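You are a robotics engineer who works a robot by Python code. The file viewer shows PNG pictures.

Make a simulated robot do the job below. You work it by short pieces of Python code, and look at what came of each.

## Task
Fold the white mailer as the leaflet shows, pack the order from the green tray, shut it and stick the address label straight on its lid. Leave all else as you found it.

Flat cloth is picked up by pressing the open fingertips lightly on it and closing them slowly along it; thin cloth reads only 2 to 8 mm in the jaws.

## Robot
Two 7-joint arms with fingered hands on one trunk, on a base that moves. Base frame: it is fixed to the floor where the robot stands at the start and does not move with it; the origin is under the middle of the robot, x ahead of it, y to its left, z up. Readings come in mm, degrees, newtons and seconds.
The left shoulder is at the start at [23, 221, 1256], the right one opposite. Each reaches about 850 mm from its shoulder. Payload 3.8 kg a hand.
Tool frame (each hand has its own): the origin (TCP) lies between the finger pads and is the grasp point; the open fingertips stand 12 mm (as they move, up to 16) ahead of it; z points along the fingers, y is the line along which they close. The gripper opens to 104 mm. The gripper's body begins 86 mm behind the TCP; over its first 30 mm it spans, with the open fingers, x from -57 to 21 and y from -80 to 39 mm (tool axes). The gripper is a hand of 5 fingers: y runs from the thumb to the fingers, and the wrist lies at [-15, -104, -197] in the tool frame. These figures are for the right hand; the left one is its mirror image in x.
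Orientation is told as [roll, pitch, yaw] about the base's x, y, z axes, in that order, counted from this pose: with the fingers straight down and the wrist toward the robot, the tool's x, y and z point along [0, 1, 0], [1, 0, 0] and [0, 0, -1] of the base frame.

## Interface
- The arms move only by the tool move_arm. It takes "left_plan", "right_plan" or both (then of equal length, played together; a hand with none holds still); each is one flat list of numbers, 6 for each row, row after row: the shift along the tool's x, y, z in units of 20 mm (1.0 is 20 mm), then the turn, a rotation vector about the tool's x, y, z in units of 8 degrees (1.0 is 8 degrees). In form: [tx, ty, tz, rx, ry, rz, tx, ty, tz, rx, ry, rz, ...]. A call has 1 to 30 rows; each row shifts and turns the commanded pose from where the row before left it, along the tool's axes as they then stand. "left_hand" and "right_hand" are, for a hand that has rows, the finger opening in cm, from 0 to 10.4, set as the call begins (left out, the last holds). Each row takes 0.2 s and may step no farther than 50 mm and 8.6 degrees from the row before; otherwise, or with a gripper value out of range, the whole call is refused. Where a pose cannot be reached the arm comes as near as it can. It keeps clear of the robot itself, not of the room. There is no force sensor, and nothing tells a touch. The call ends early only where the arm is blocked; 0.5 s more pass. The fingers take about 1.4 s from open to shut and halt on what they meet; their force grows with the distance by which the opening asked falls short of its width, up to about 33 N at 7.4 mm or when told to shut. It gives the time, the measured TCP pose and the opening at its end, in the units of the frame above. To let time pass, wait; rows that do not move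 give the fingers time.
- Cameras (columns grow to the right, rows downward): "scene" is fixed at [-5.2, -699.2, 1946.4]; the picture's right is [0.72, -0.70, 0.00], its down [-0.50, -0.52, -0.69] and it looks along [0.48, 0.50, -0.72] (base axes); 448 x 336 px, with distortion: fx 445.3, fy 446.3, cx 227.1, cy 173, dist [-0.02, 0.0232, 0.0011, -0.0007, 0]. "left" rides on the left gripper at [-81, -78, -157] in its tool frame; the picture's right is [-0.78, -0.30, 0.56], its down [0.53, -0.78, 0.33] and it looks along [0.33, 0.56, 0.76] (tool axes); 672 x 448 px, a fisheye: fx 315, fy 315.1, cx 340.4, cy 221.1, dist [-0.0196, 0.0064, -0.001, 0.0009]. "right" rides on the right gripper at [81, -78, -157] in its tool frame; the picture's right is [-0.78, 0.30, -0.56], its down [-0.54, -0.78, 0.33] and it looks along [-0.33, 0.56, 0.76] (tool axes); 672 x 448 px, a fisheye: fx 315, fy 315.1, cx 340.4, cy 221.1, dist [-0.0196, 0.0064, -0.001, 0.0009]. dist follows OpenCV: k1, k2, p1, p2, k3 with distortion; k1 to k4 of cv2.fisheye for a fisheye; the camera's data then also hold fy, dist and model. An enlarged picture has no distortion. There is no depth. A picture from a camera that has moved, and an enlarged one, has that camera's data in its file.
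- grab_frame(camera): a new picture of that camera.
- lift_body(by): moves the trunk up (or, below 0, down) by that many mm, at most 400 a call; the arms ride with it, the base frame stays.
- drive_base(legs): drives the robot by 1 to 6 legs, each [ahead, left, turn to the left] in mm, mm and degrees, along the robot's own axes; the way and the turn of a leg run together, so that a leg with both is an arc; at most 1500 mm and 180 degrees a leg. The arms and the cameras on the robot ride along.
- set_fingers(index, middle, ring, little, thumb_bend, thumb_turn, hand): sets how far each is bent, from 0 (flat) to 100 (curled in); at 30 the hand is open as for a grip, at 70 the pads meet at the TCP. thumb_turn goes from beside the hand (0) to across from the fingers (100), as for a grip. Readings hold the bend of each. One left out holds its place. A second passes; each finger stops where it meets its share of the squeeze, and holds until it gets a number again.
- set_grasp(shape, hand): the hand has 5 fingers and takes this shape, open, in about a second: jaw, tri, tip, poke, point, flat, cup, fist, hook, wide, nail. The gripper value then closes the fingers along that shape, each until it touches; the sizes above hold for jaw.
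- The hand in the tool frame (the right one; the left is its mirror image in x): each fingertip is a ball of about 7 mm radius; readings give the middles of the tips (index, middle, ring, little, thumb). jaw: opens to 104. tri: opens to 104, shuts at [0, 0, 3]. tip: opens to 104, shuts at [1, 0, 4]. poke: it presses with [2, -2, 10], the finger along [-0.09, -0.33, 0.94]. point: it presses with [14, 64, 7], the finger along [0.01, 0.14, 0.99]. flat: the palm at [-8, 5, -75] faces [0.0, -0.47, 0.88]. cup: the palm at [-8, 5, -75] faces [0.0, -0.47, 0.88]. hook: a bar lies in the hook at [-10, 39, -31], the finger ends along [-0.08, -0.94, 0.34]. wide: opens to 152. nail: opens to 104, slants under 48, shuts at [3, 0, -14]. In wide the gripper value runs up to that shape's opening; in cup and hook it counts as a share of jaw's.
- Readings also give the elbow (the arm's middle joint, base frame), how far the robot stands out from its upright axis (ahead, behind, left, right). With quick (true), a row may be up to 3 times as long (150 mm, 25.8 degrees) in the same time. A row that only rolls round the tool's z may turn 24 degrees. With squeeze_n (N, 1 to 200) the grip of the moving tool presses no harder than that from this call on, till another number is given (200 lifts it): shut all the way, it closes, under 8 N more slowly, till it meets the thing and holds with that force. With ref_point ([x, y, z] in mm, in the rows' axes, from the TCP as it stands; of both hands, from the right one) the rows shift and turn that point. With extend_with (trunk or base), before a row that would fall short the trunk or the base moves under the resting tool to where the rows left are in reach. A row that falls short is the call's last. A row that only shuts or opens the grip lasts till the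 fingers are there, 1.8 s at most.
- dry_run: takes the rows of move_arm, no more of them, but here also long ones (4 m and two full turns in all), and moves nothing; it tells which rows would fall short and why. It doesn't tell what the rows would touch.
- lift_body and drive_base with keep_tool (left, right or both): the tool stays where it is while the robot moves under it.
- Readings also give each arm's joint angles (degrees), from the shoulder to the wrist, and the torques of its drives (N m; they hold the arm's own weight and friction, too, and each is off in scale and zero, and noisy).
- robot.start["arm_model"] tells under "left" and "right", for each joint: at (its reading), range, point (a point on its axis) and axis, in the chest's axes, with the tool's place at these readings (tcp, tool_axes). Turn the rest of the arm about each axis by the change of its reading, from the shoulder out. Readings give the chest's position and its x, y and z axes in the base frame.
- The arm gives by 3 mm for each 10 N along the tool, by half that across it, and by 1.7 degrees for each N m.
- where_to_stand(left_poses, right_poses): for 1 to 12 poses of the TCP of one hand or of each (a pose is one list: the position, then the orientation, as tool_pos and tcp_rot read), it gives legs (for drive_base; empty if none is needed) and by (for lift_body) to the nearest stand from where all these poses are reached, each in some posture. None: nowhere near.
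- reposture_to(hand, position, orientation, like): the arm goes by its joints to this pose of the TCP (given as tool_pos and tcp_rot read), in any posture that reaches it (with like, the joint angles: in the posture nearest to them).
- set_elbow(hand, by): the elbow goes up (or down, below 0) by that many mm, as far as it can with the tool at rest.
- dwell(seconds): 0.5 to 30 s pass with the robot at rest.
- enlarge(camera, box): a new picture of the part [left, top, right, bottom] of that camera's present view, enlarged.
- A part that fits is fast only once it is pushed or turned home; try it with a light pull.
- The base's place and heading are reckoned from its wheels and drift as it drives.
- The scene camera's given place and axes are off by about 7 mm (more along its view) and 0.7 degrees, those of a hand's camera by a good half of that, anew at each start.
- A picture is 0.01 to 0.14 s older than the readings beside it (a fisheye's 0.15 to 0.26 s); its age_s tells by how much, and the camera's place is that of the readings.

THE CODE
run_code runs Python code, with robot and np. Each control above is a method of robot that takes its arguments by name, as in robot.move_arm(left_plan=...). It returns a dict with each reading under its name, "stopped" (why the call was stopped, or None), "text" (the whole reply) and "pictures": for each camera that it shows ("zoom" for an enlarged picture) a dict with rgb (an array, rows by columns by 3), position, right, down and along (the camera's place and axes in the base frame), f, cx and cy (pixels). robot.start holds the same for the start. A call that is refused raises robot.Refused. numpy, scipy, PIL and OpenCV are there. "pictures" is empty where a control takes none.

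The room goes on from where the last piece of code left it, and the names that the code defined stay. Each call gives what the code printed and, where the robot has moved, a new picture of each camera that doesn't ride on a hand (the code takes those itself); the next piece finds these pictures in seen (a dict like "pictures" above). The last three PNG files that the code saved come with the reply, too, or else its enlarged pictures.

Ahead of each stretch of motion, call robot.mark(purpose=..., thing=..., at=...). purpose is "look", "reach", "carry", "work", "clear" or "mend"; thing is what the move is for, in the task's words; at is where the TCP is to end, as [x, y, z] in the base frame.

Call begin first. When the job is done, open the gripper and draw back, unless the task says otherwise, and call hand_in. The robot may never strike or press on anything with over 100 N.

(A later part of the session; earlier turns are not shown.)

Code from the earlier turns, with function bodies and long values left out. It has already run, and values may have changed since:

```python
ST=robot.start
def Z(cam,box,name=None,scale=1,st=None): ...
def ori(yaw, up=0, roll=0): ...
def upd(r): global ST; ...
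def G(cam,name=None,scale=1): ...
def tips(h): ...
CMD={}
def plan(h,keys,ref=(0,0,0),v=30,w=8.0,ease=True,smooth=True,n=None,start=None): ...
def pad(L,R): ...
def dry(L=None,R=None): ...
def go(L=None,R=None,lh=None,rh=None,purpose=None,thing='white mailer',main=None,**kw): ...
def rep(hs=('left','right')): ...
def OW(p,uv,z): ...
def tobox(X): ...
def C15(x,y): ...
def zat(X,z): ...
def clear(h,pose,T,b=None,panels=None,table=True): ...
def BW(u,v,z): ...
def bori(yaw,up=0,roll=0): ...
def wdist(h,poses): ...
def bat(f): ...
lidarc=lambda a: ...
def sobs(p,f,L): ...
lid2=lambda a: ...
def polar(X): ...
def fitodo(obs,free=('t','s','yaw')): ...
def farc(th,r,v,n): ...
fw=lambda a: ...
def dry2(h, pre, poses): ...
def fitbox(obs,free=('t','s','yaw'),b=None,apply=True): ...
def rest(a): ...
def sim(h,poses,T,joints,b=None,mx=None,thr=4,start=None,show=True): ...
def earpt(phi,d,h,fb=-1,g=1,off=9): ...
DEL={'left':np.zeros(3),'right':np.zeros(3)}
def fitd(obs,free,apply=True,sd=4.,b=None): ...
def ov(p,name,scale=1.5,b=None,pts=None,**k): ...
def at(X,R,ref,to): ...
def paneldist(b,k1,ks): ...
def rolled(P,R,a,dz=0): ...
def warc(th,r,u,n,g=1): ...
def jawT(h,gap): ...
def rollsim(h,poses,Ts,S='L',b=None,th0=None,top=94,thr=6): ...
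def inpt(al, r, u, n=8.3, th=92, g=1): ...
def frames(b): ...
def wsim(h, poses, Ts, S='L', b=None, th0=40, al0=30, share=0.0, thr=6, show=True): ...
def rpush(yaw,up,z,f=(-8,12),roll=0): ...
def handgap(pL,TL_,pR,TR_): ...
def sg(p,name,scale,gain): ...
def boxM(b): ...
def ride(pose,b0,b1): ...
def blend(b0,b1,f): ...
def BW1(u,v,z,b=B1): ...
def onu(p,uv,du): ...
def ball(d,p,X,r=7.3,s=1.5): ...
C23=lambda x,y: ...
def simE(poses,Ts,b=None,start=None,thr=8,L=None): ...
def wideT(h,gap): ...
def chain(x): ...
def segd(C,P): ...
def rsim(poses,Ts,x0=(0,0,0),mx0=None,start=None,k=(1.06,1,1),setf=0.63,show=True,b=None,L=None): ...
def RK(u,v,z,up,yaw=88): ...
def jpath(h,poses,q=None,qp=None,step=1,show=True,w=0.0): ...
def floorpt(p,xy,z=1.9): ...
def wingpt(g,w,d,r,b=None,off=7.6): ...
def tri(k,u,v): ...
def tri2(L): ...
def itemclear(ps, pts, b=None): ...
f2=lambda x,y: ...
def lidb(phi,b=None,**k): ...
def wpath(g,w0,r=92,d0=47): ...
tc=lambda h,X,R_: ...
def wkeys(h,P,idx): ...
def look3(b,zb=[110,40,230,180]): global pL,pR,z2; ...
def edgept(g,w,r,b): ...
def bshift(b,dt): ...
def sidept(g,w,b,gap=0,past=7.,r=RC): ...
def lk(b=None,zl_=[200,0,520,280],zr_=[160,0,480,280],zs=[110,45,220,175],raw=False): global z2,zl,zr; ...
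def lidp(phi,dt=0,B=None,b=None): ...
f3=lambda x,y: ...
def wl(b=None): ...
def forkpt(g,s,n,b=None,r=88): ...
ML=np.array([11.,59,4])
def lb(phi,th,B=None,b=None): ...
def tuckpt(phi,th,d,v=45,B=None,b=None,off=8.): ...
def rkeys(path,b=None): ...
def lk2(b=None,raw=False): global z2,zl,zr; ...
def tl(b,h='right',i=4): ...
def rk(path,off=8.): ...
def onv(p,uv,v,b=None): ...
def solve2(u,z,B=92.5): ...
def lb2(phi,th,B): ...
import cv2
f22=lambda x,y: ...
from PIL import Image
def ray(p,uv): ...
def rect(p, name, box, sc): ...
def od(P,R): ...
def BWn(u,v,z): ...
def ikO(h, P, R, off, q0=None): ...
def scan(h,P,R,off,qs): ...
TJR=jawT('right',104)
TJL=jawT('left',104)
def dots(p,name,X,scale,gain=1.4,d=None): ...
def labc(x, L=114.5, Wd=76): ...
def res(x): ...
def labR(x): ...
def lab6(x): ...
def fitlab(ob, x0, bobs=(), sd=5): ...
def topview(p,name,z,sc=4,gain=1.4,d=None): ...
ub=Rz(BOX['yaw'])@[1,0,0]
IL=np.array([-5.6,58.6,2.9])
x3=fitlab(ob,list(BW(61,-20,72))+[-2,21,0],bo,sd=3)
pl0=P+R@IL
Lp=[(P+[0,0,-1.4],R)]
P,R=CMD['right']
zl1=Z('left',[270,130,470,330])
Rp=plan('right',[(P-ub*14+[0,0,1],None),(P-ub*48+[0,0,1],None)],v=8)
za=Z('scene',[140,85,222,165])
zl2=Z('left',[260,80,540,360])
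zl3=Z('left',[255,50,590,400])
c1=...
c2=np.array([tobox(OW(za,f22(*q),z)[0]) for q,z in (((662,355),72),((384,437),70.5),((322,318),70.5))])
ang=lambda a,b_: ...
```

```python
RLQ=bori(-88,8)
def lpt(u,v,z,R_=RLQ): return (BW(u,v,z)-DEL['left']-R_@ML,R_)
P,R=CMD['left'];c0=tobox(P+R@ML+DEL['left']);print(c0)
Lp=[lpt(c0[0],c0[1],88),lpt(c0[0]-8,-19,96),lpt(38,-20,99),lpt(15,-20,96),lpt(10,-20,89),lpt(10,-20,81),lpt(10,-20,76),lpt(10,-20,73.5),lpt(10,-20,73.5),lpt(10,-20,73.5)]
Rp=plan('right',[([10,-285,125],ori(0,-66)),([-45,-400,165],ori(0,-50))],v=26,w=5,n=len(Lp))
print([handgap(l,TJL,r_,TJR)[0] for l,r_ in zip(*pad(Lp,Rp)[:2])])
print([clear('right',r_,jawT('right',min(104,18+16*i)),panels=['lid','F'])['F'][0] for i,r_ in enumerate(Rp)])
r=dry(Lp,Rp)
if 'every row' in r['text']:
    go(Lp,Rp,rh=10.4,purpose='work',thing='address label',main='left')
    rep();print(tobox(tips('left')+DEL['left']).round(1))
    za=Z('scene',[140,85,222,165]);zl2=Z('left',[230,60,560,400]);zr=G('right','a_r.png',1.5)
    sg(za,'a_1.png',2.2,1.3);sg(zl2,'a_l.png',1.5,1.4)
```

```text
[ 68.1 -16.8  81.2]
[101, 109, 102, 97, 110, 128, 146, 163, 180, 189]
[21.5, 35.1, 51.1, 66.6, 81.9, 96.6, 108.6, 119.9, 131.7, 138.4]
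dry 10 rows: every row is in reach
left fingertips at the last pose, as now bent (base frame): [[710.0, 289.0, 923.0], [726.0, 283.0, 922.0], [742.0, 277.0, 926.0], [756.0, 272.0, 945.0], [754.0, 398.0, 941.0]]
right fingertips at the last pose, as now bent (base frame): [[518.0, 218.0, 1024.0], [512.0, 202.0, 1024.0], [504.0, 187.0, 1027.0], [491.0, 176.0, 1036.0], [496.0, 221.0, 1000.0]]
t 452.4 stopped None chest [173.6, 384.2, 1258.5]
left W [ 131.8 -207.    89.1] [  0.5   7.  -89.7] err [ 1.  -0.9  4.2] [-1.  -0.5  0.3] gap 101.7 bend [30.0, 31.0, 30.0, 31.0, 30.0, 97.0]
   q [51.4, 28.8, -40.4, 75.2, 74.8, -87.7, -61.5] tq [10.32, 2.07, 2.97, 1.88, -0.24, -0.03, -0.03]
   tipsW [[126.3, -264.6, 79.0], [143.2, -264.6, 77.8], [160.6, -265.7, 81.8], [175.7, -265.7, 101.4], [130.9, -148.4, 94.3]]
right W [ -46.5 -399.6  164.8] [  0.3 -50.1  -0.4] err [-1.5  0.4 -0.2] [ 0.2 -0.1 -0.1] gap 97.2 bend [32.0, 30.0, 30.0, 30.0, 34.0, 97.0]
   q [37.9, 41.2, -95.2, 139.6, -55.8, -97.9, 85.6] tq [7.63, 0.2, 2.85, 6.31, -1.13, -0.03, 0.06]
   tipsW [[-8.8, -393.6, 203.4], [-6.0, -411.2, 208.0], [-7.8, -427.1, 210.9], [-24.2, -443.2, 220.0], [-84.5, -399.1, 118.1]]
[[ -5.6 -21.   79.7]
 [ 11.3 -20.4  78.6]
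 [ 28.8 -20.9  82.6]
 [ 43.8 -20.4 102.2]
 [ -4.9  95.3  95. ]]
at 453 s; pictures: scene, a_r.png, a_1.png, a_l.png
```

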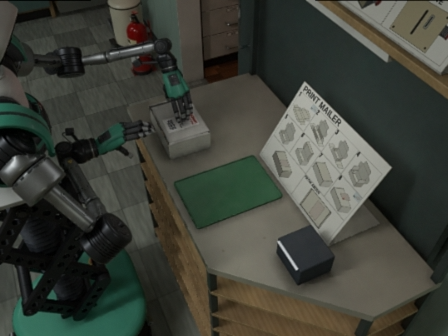

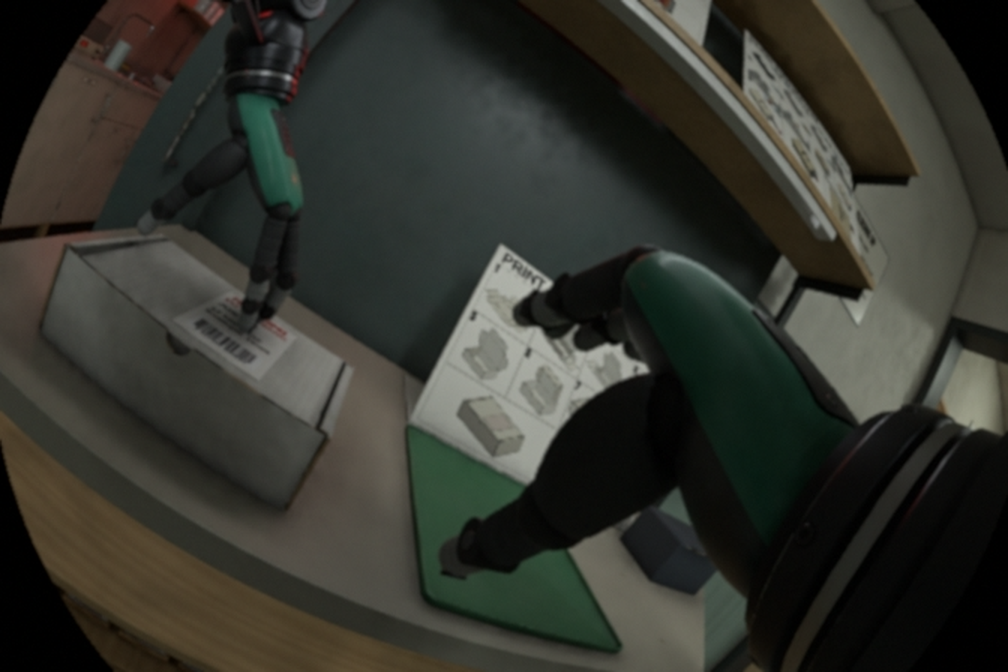

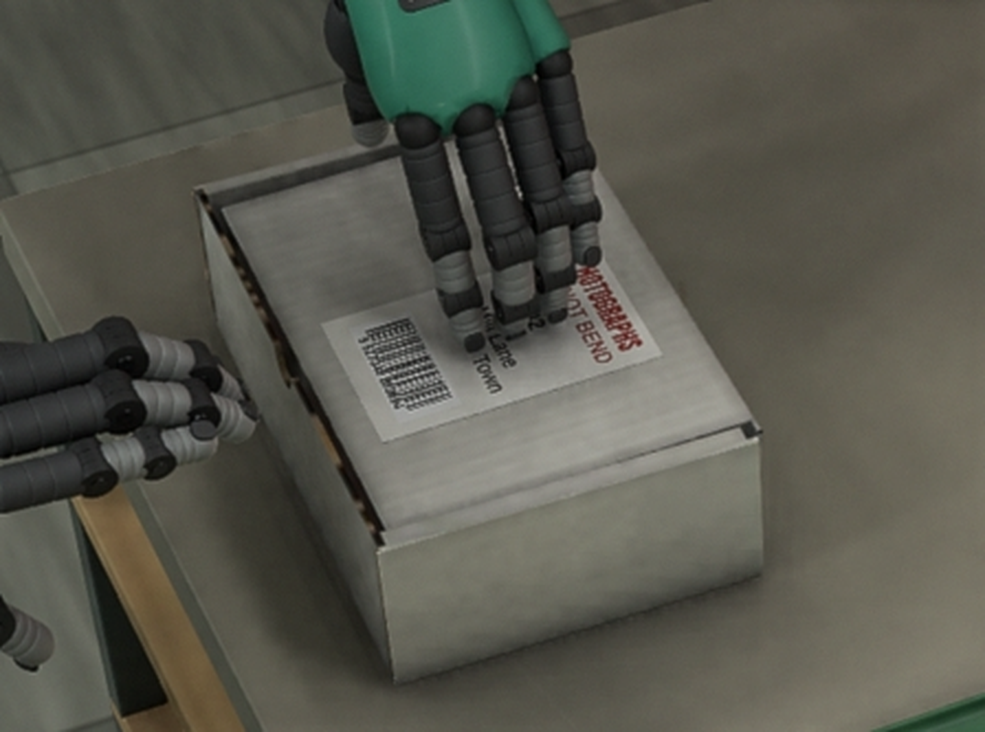

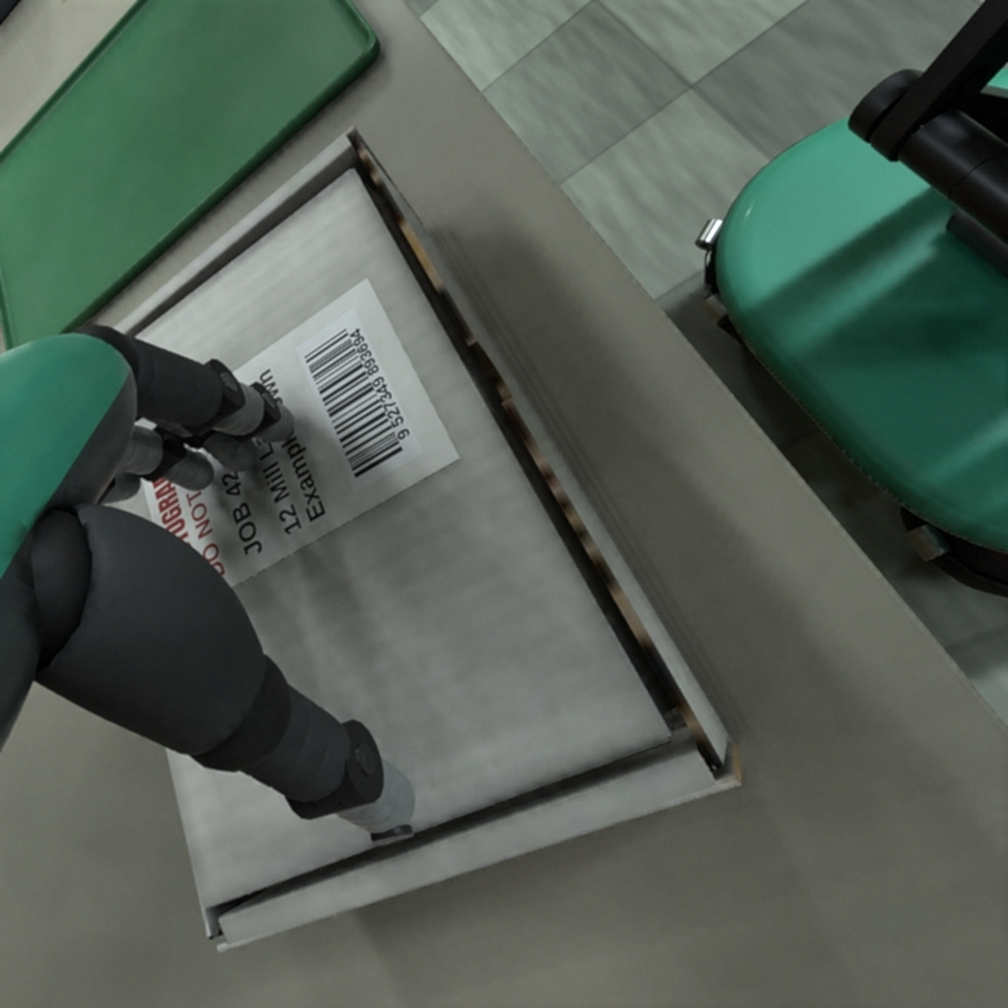

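```python
prev=(10,-20);Lp=[]
for u,v,z in ((-26,4,71.8),(-26,-44,71.8),(47,-44,74.8),(47,4,74.8)):
    a=np.array(prev,float);b_=np.array([u,v],float);far=np.linalg.norm(b_-a)>60
    Lp+=[lpt(*a,84),lpt(*(a+(b_-a)*0.15),93)]
    Lp+=[lpt(*(a+(b_-a)*f),96) for f in ((0.5,0.82) if far else (0.7,))]
    Lp+=[lpt(u,v,91),lpt(u,v,81),lpt(u,v,z),lpt(u,v,z)]
    prev=(u,v)
print(len(Lp),min(clear('left',(p_+DEL['left'],r_),TJL,panels=['pL'])['pL'][0] for p_,r_ in Lp))
Lq=[lpt(47,4,86)]+plan('left',[(BW(42,14,115)-DEL['left'],RLQ),(BW(20,120,205)-DEL['left'],bori(-88,0))],ref=ML,v=32,start=lpt(47,4,86))
r=dry(L=Lp);print(wdist('left',Lp).max(),wdist('left',Lq).max())
if 'every row' in r['text']:
    go(L=Lp,purpose='work',thing='address label')
    rep(('left',));print(tobox(tips('left')+DEL['left']).round(1))
    go(L=Lq,lh=10.4,purpose='clear',thing='address label')
    upd(robot.dwell(seconds=1.0));rep()
    za=Z('scene',[140,85,222,165]);zl2=Z('left',[230,60,500,330]);zr=Z('right',[10,130,260,360])
    sg(za,'a_1.png',2.2,1.3);sg(zl2,'a_l.png',1.5,1.4);sg(zr,'a_r.png',1.5,1.5)
```

```text
29 10.8
dry 29 rows: every row is in reach
left fingertips at the last pose, as now bent (base frame): [[753.0, 298.0, 925.0], [769.0, 293.0, 924.0], [785.0, 286.0, 928.0], [799.0, 281.0, 947.0], [796.0, 406.0, 942.0]]
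566 564
t 461.0 stopped None chest [173.1, 384.2, 1258.9]
left W [ 169.1 -184.9   89.7] [  0.3   7.1 -89.9] err [ 0.7 -1.3  3.5] [-0.9 -0.3  0.1] gap 101.8 bend [30.0, 30.0, 30.0, 31.0, 30.0, 97.0]
   q [57.6, 25.0, -40.7, 60.8, 74.6, -88.4, -69.7] tq [12.71, 1.62, 2.5, 1.87, -0.3, 0.18, -0.06]
   tipsW [[163.4, -242.5, 79.5], [180.2, -242.5, 79.1], [197.8, -243.6, 82.2], [212.9, -243.7, 101.8], [168.5, -126.3, 95.0]]
[[ 30.7   2.4  80.2]
 [ 47.5   2.9  79.8]
 [ 65.1   2.4  83. ]
 [ 80.2   2.8 102.5]
 [ 31.8 118.7  95.7]]
t 464.2 stopped None chest [174.9, 382.3, 1258.4]
left W [146.3 -66.2 209.7] [  0.   -0.1 -90. ] err [0.8 0.  1.5] [-0.1 -0.   0. ] gap 101.8 bend [30.0, 30.0, 30.0, 31.0, 30.0, 97.0]
   q [62.3, 39.3, -30.5, 64.4, 88.0, -103.6, -73.1] tq [16.54, 3.36, 5.36, 3.18, 0.63, 0.46, -0.02]
   tipsW [[140.5, -124.6, 206.8], [157.3, -124.7, 206.3], [174.9, -125.5, 209.5], [190.1, -123.2, 228.8], [145.8, -7.4, 207.6]]
right W [ -44.2 -399.   165. ] [  0.1 -50.2  -0.4] err [0.8 1.  0. ] [ 0.1 -0.2 -0.3] gap 97.2 bend [31.0, 30.0, 30.0, 30.0, 34.0, 97.0]
   q [37.9, 41.2, -95.3, 139.5, -56.0, -97.9, 85.6] tq [7.81, 0.98, 2.79, 5.89, -1.19, -0.02, 0.08]
   tipsW [[-5.4, -393.5, 207.0], [-3.7, -410.7, 208.3], [-5.6, -426.5, 211.3], [-22.1, -442.6, 220.3], [-82.1, -398.5, 118.3]]
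at 465 s; pictures: scene, a_1.png, a_l.png, a_r.png
```

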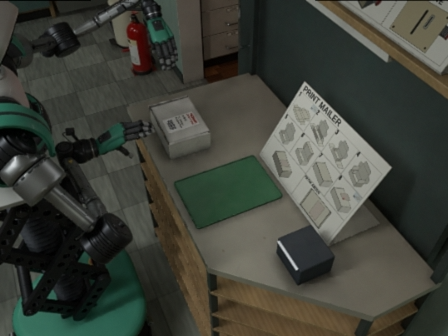

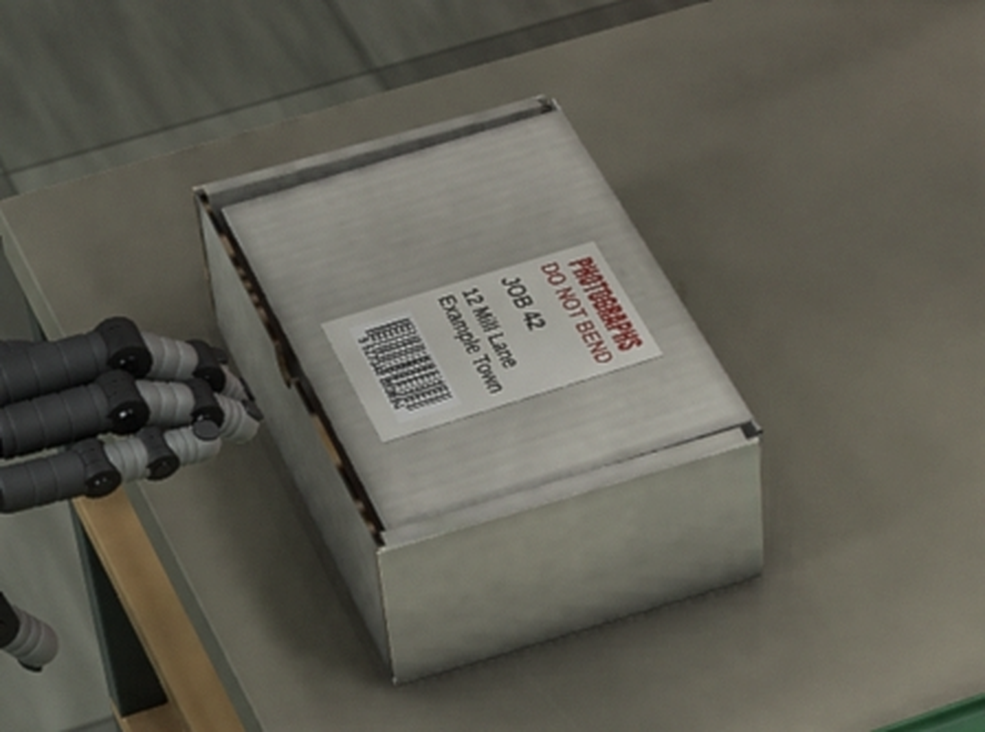

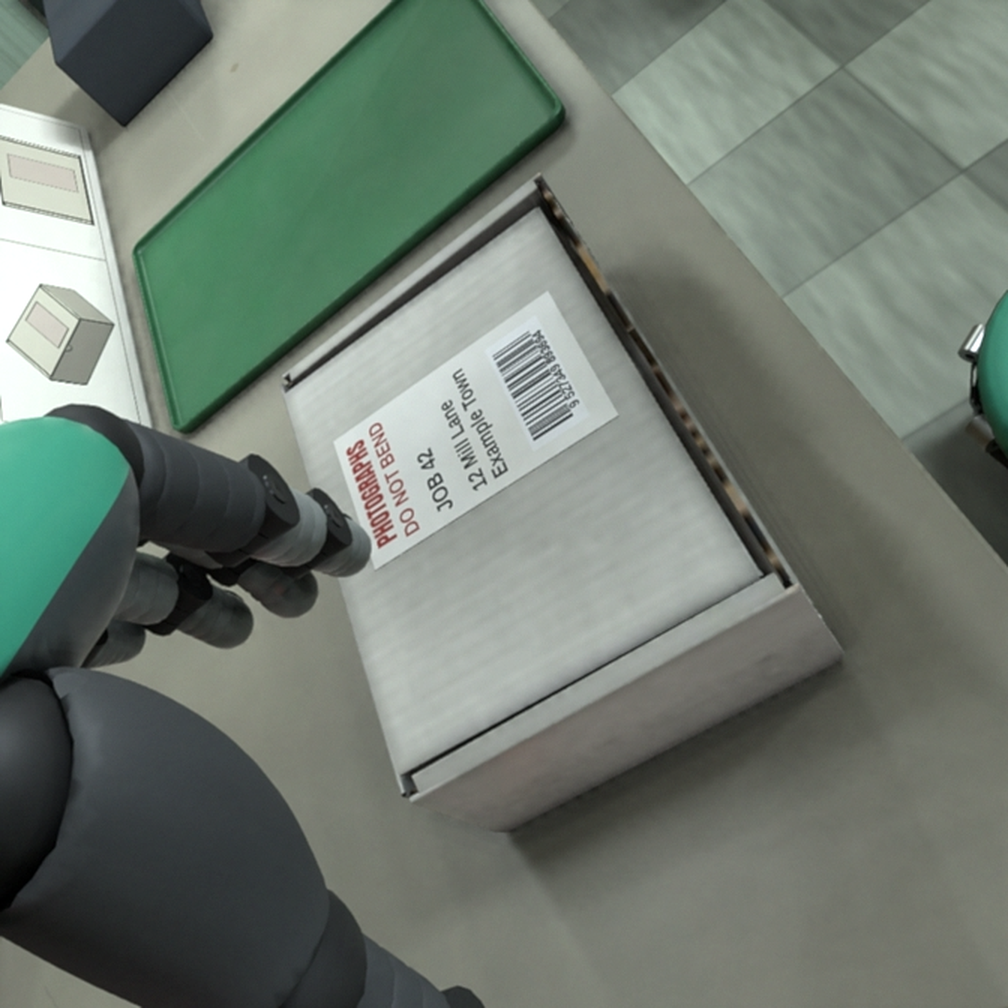

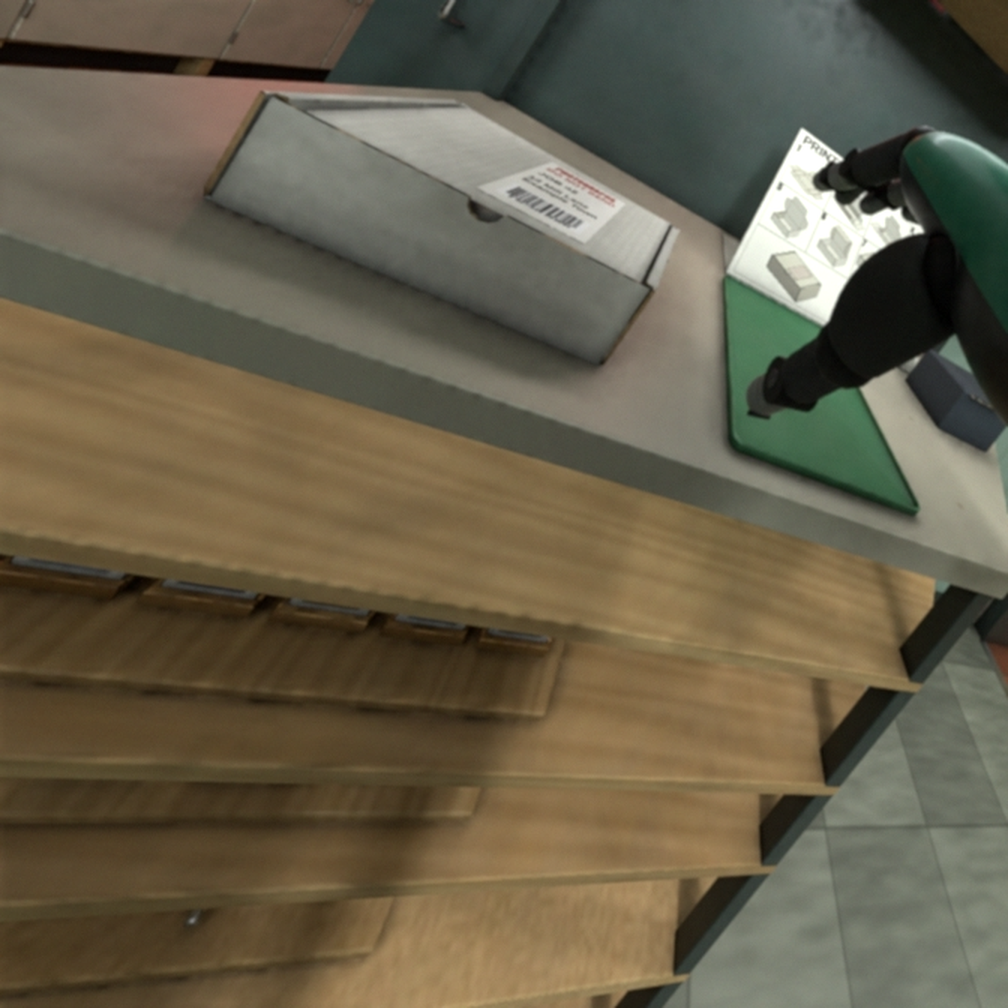

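```python
upd(robot.dwell(seconds=4))
zl2=Z('left',[230,60,500,330]);topview(zl2,'a_l.png',70.5)
za2=Z('scene',[140,85,222,165]);print('change in box view',np.abs(cv2.GaussianBlur(za2['rgb'],(5,5),0).astype(int)-cv2.GaussianBlur(za['rgb'],(5,5),0))[:,130:].max())
now=robot.grab_frame(camera='scene')['pictures']['scene']['rgb'];st=robot.start['pictures']['scene']['rgb']
im=np.hstack([st,now]);Image.fromarray(np.clip(cv2.resize(im,None,fx=1.8,fy=1.8,interpolation=cv2.INTER_CUBIC)*1.3,0,255).astype(np.uint8)).save('a_1.png')
d=np.abs(cv2.GaussianBlur(st,(3,3),0).astype(int)-cv2.GaussianBlur(now,(3,3),0)).max(2)
Image.fromarray(cv2.resize(np.clip(d*4,0,255).astype(np.uint8),None,fx=2,fy=2)).save('a_2.png')
print(ST['left_finger_gap'],ST['right_finger_gap'])
```

```text
change in box view 2
101.8 97.2
at 472 s; pictures: scene, a_l.png, a_1.png, a_2.png
```

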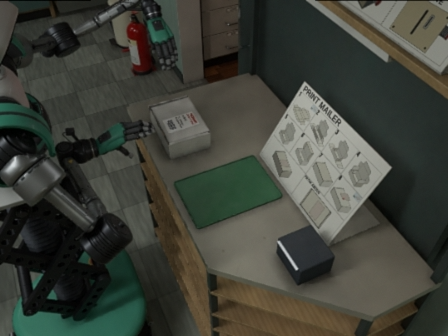

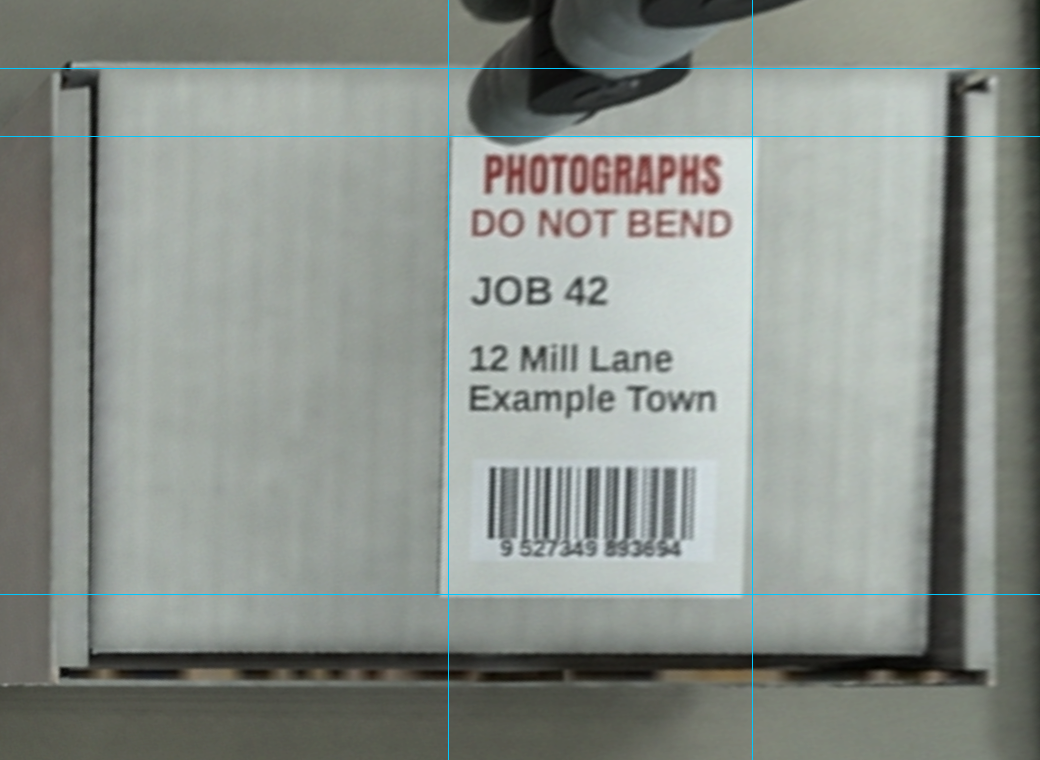

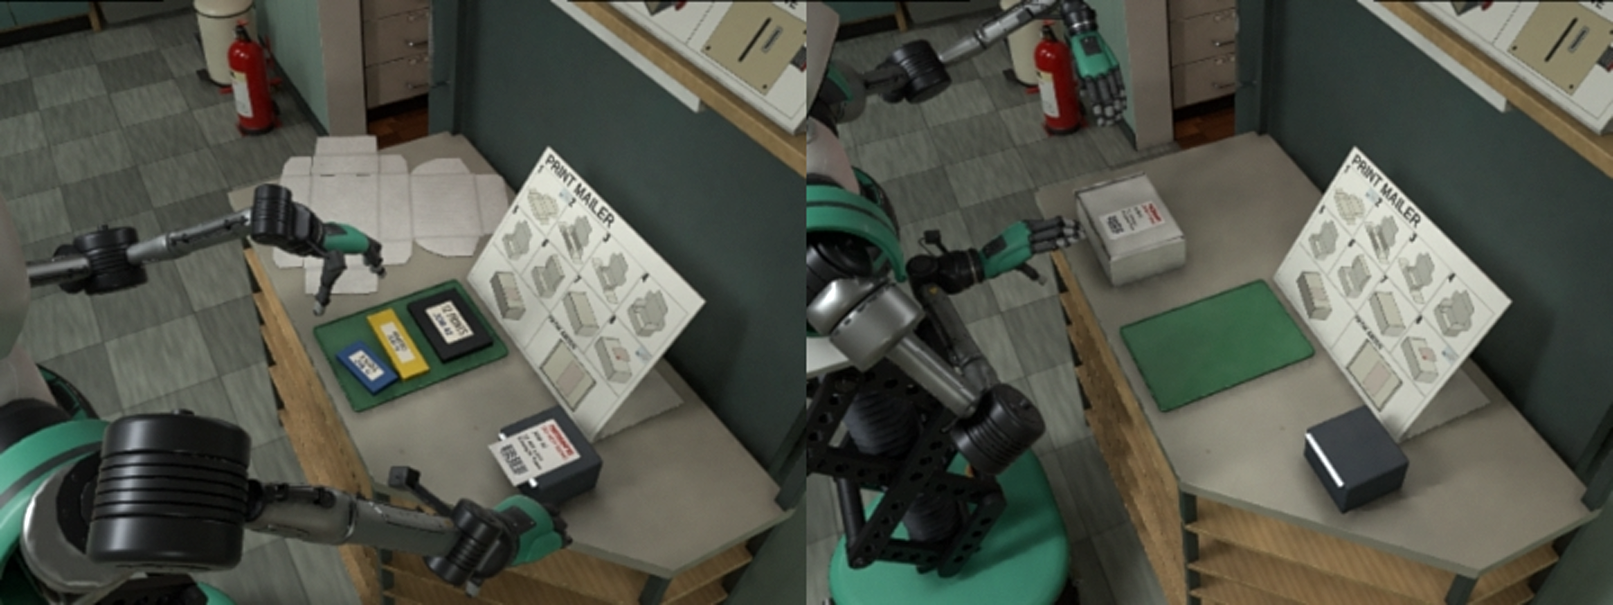

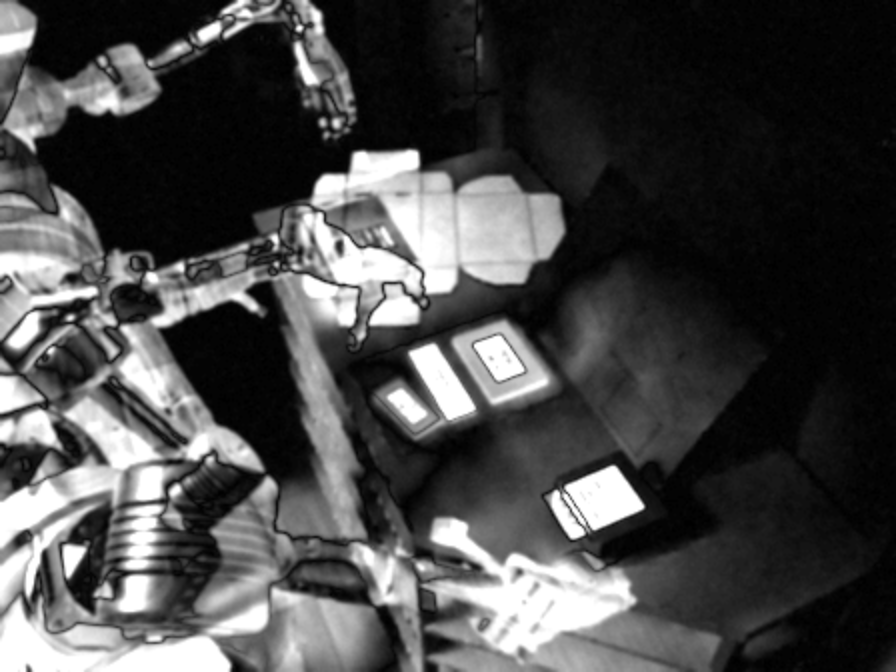

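Request:
hand_in()

```text
Handed in.
```

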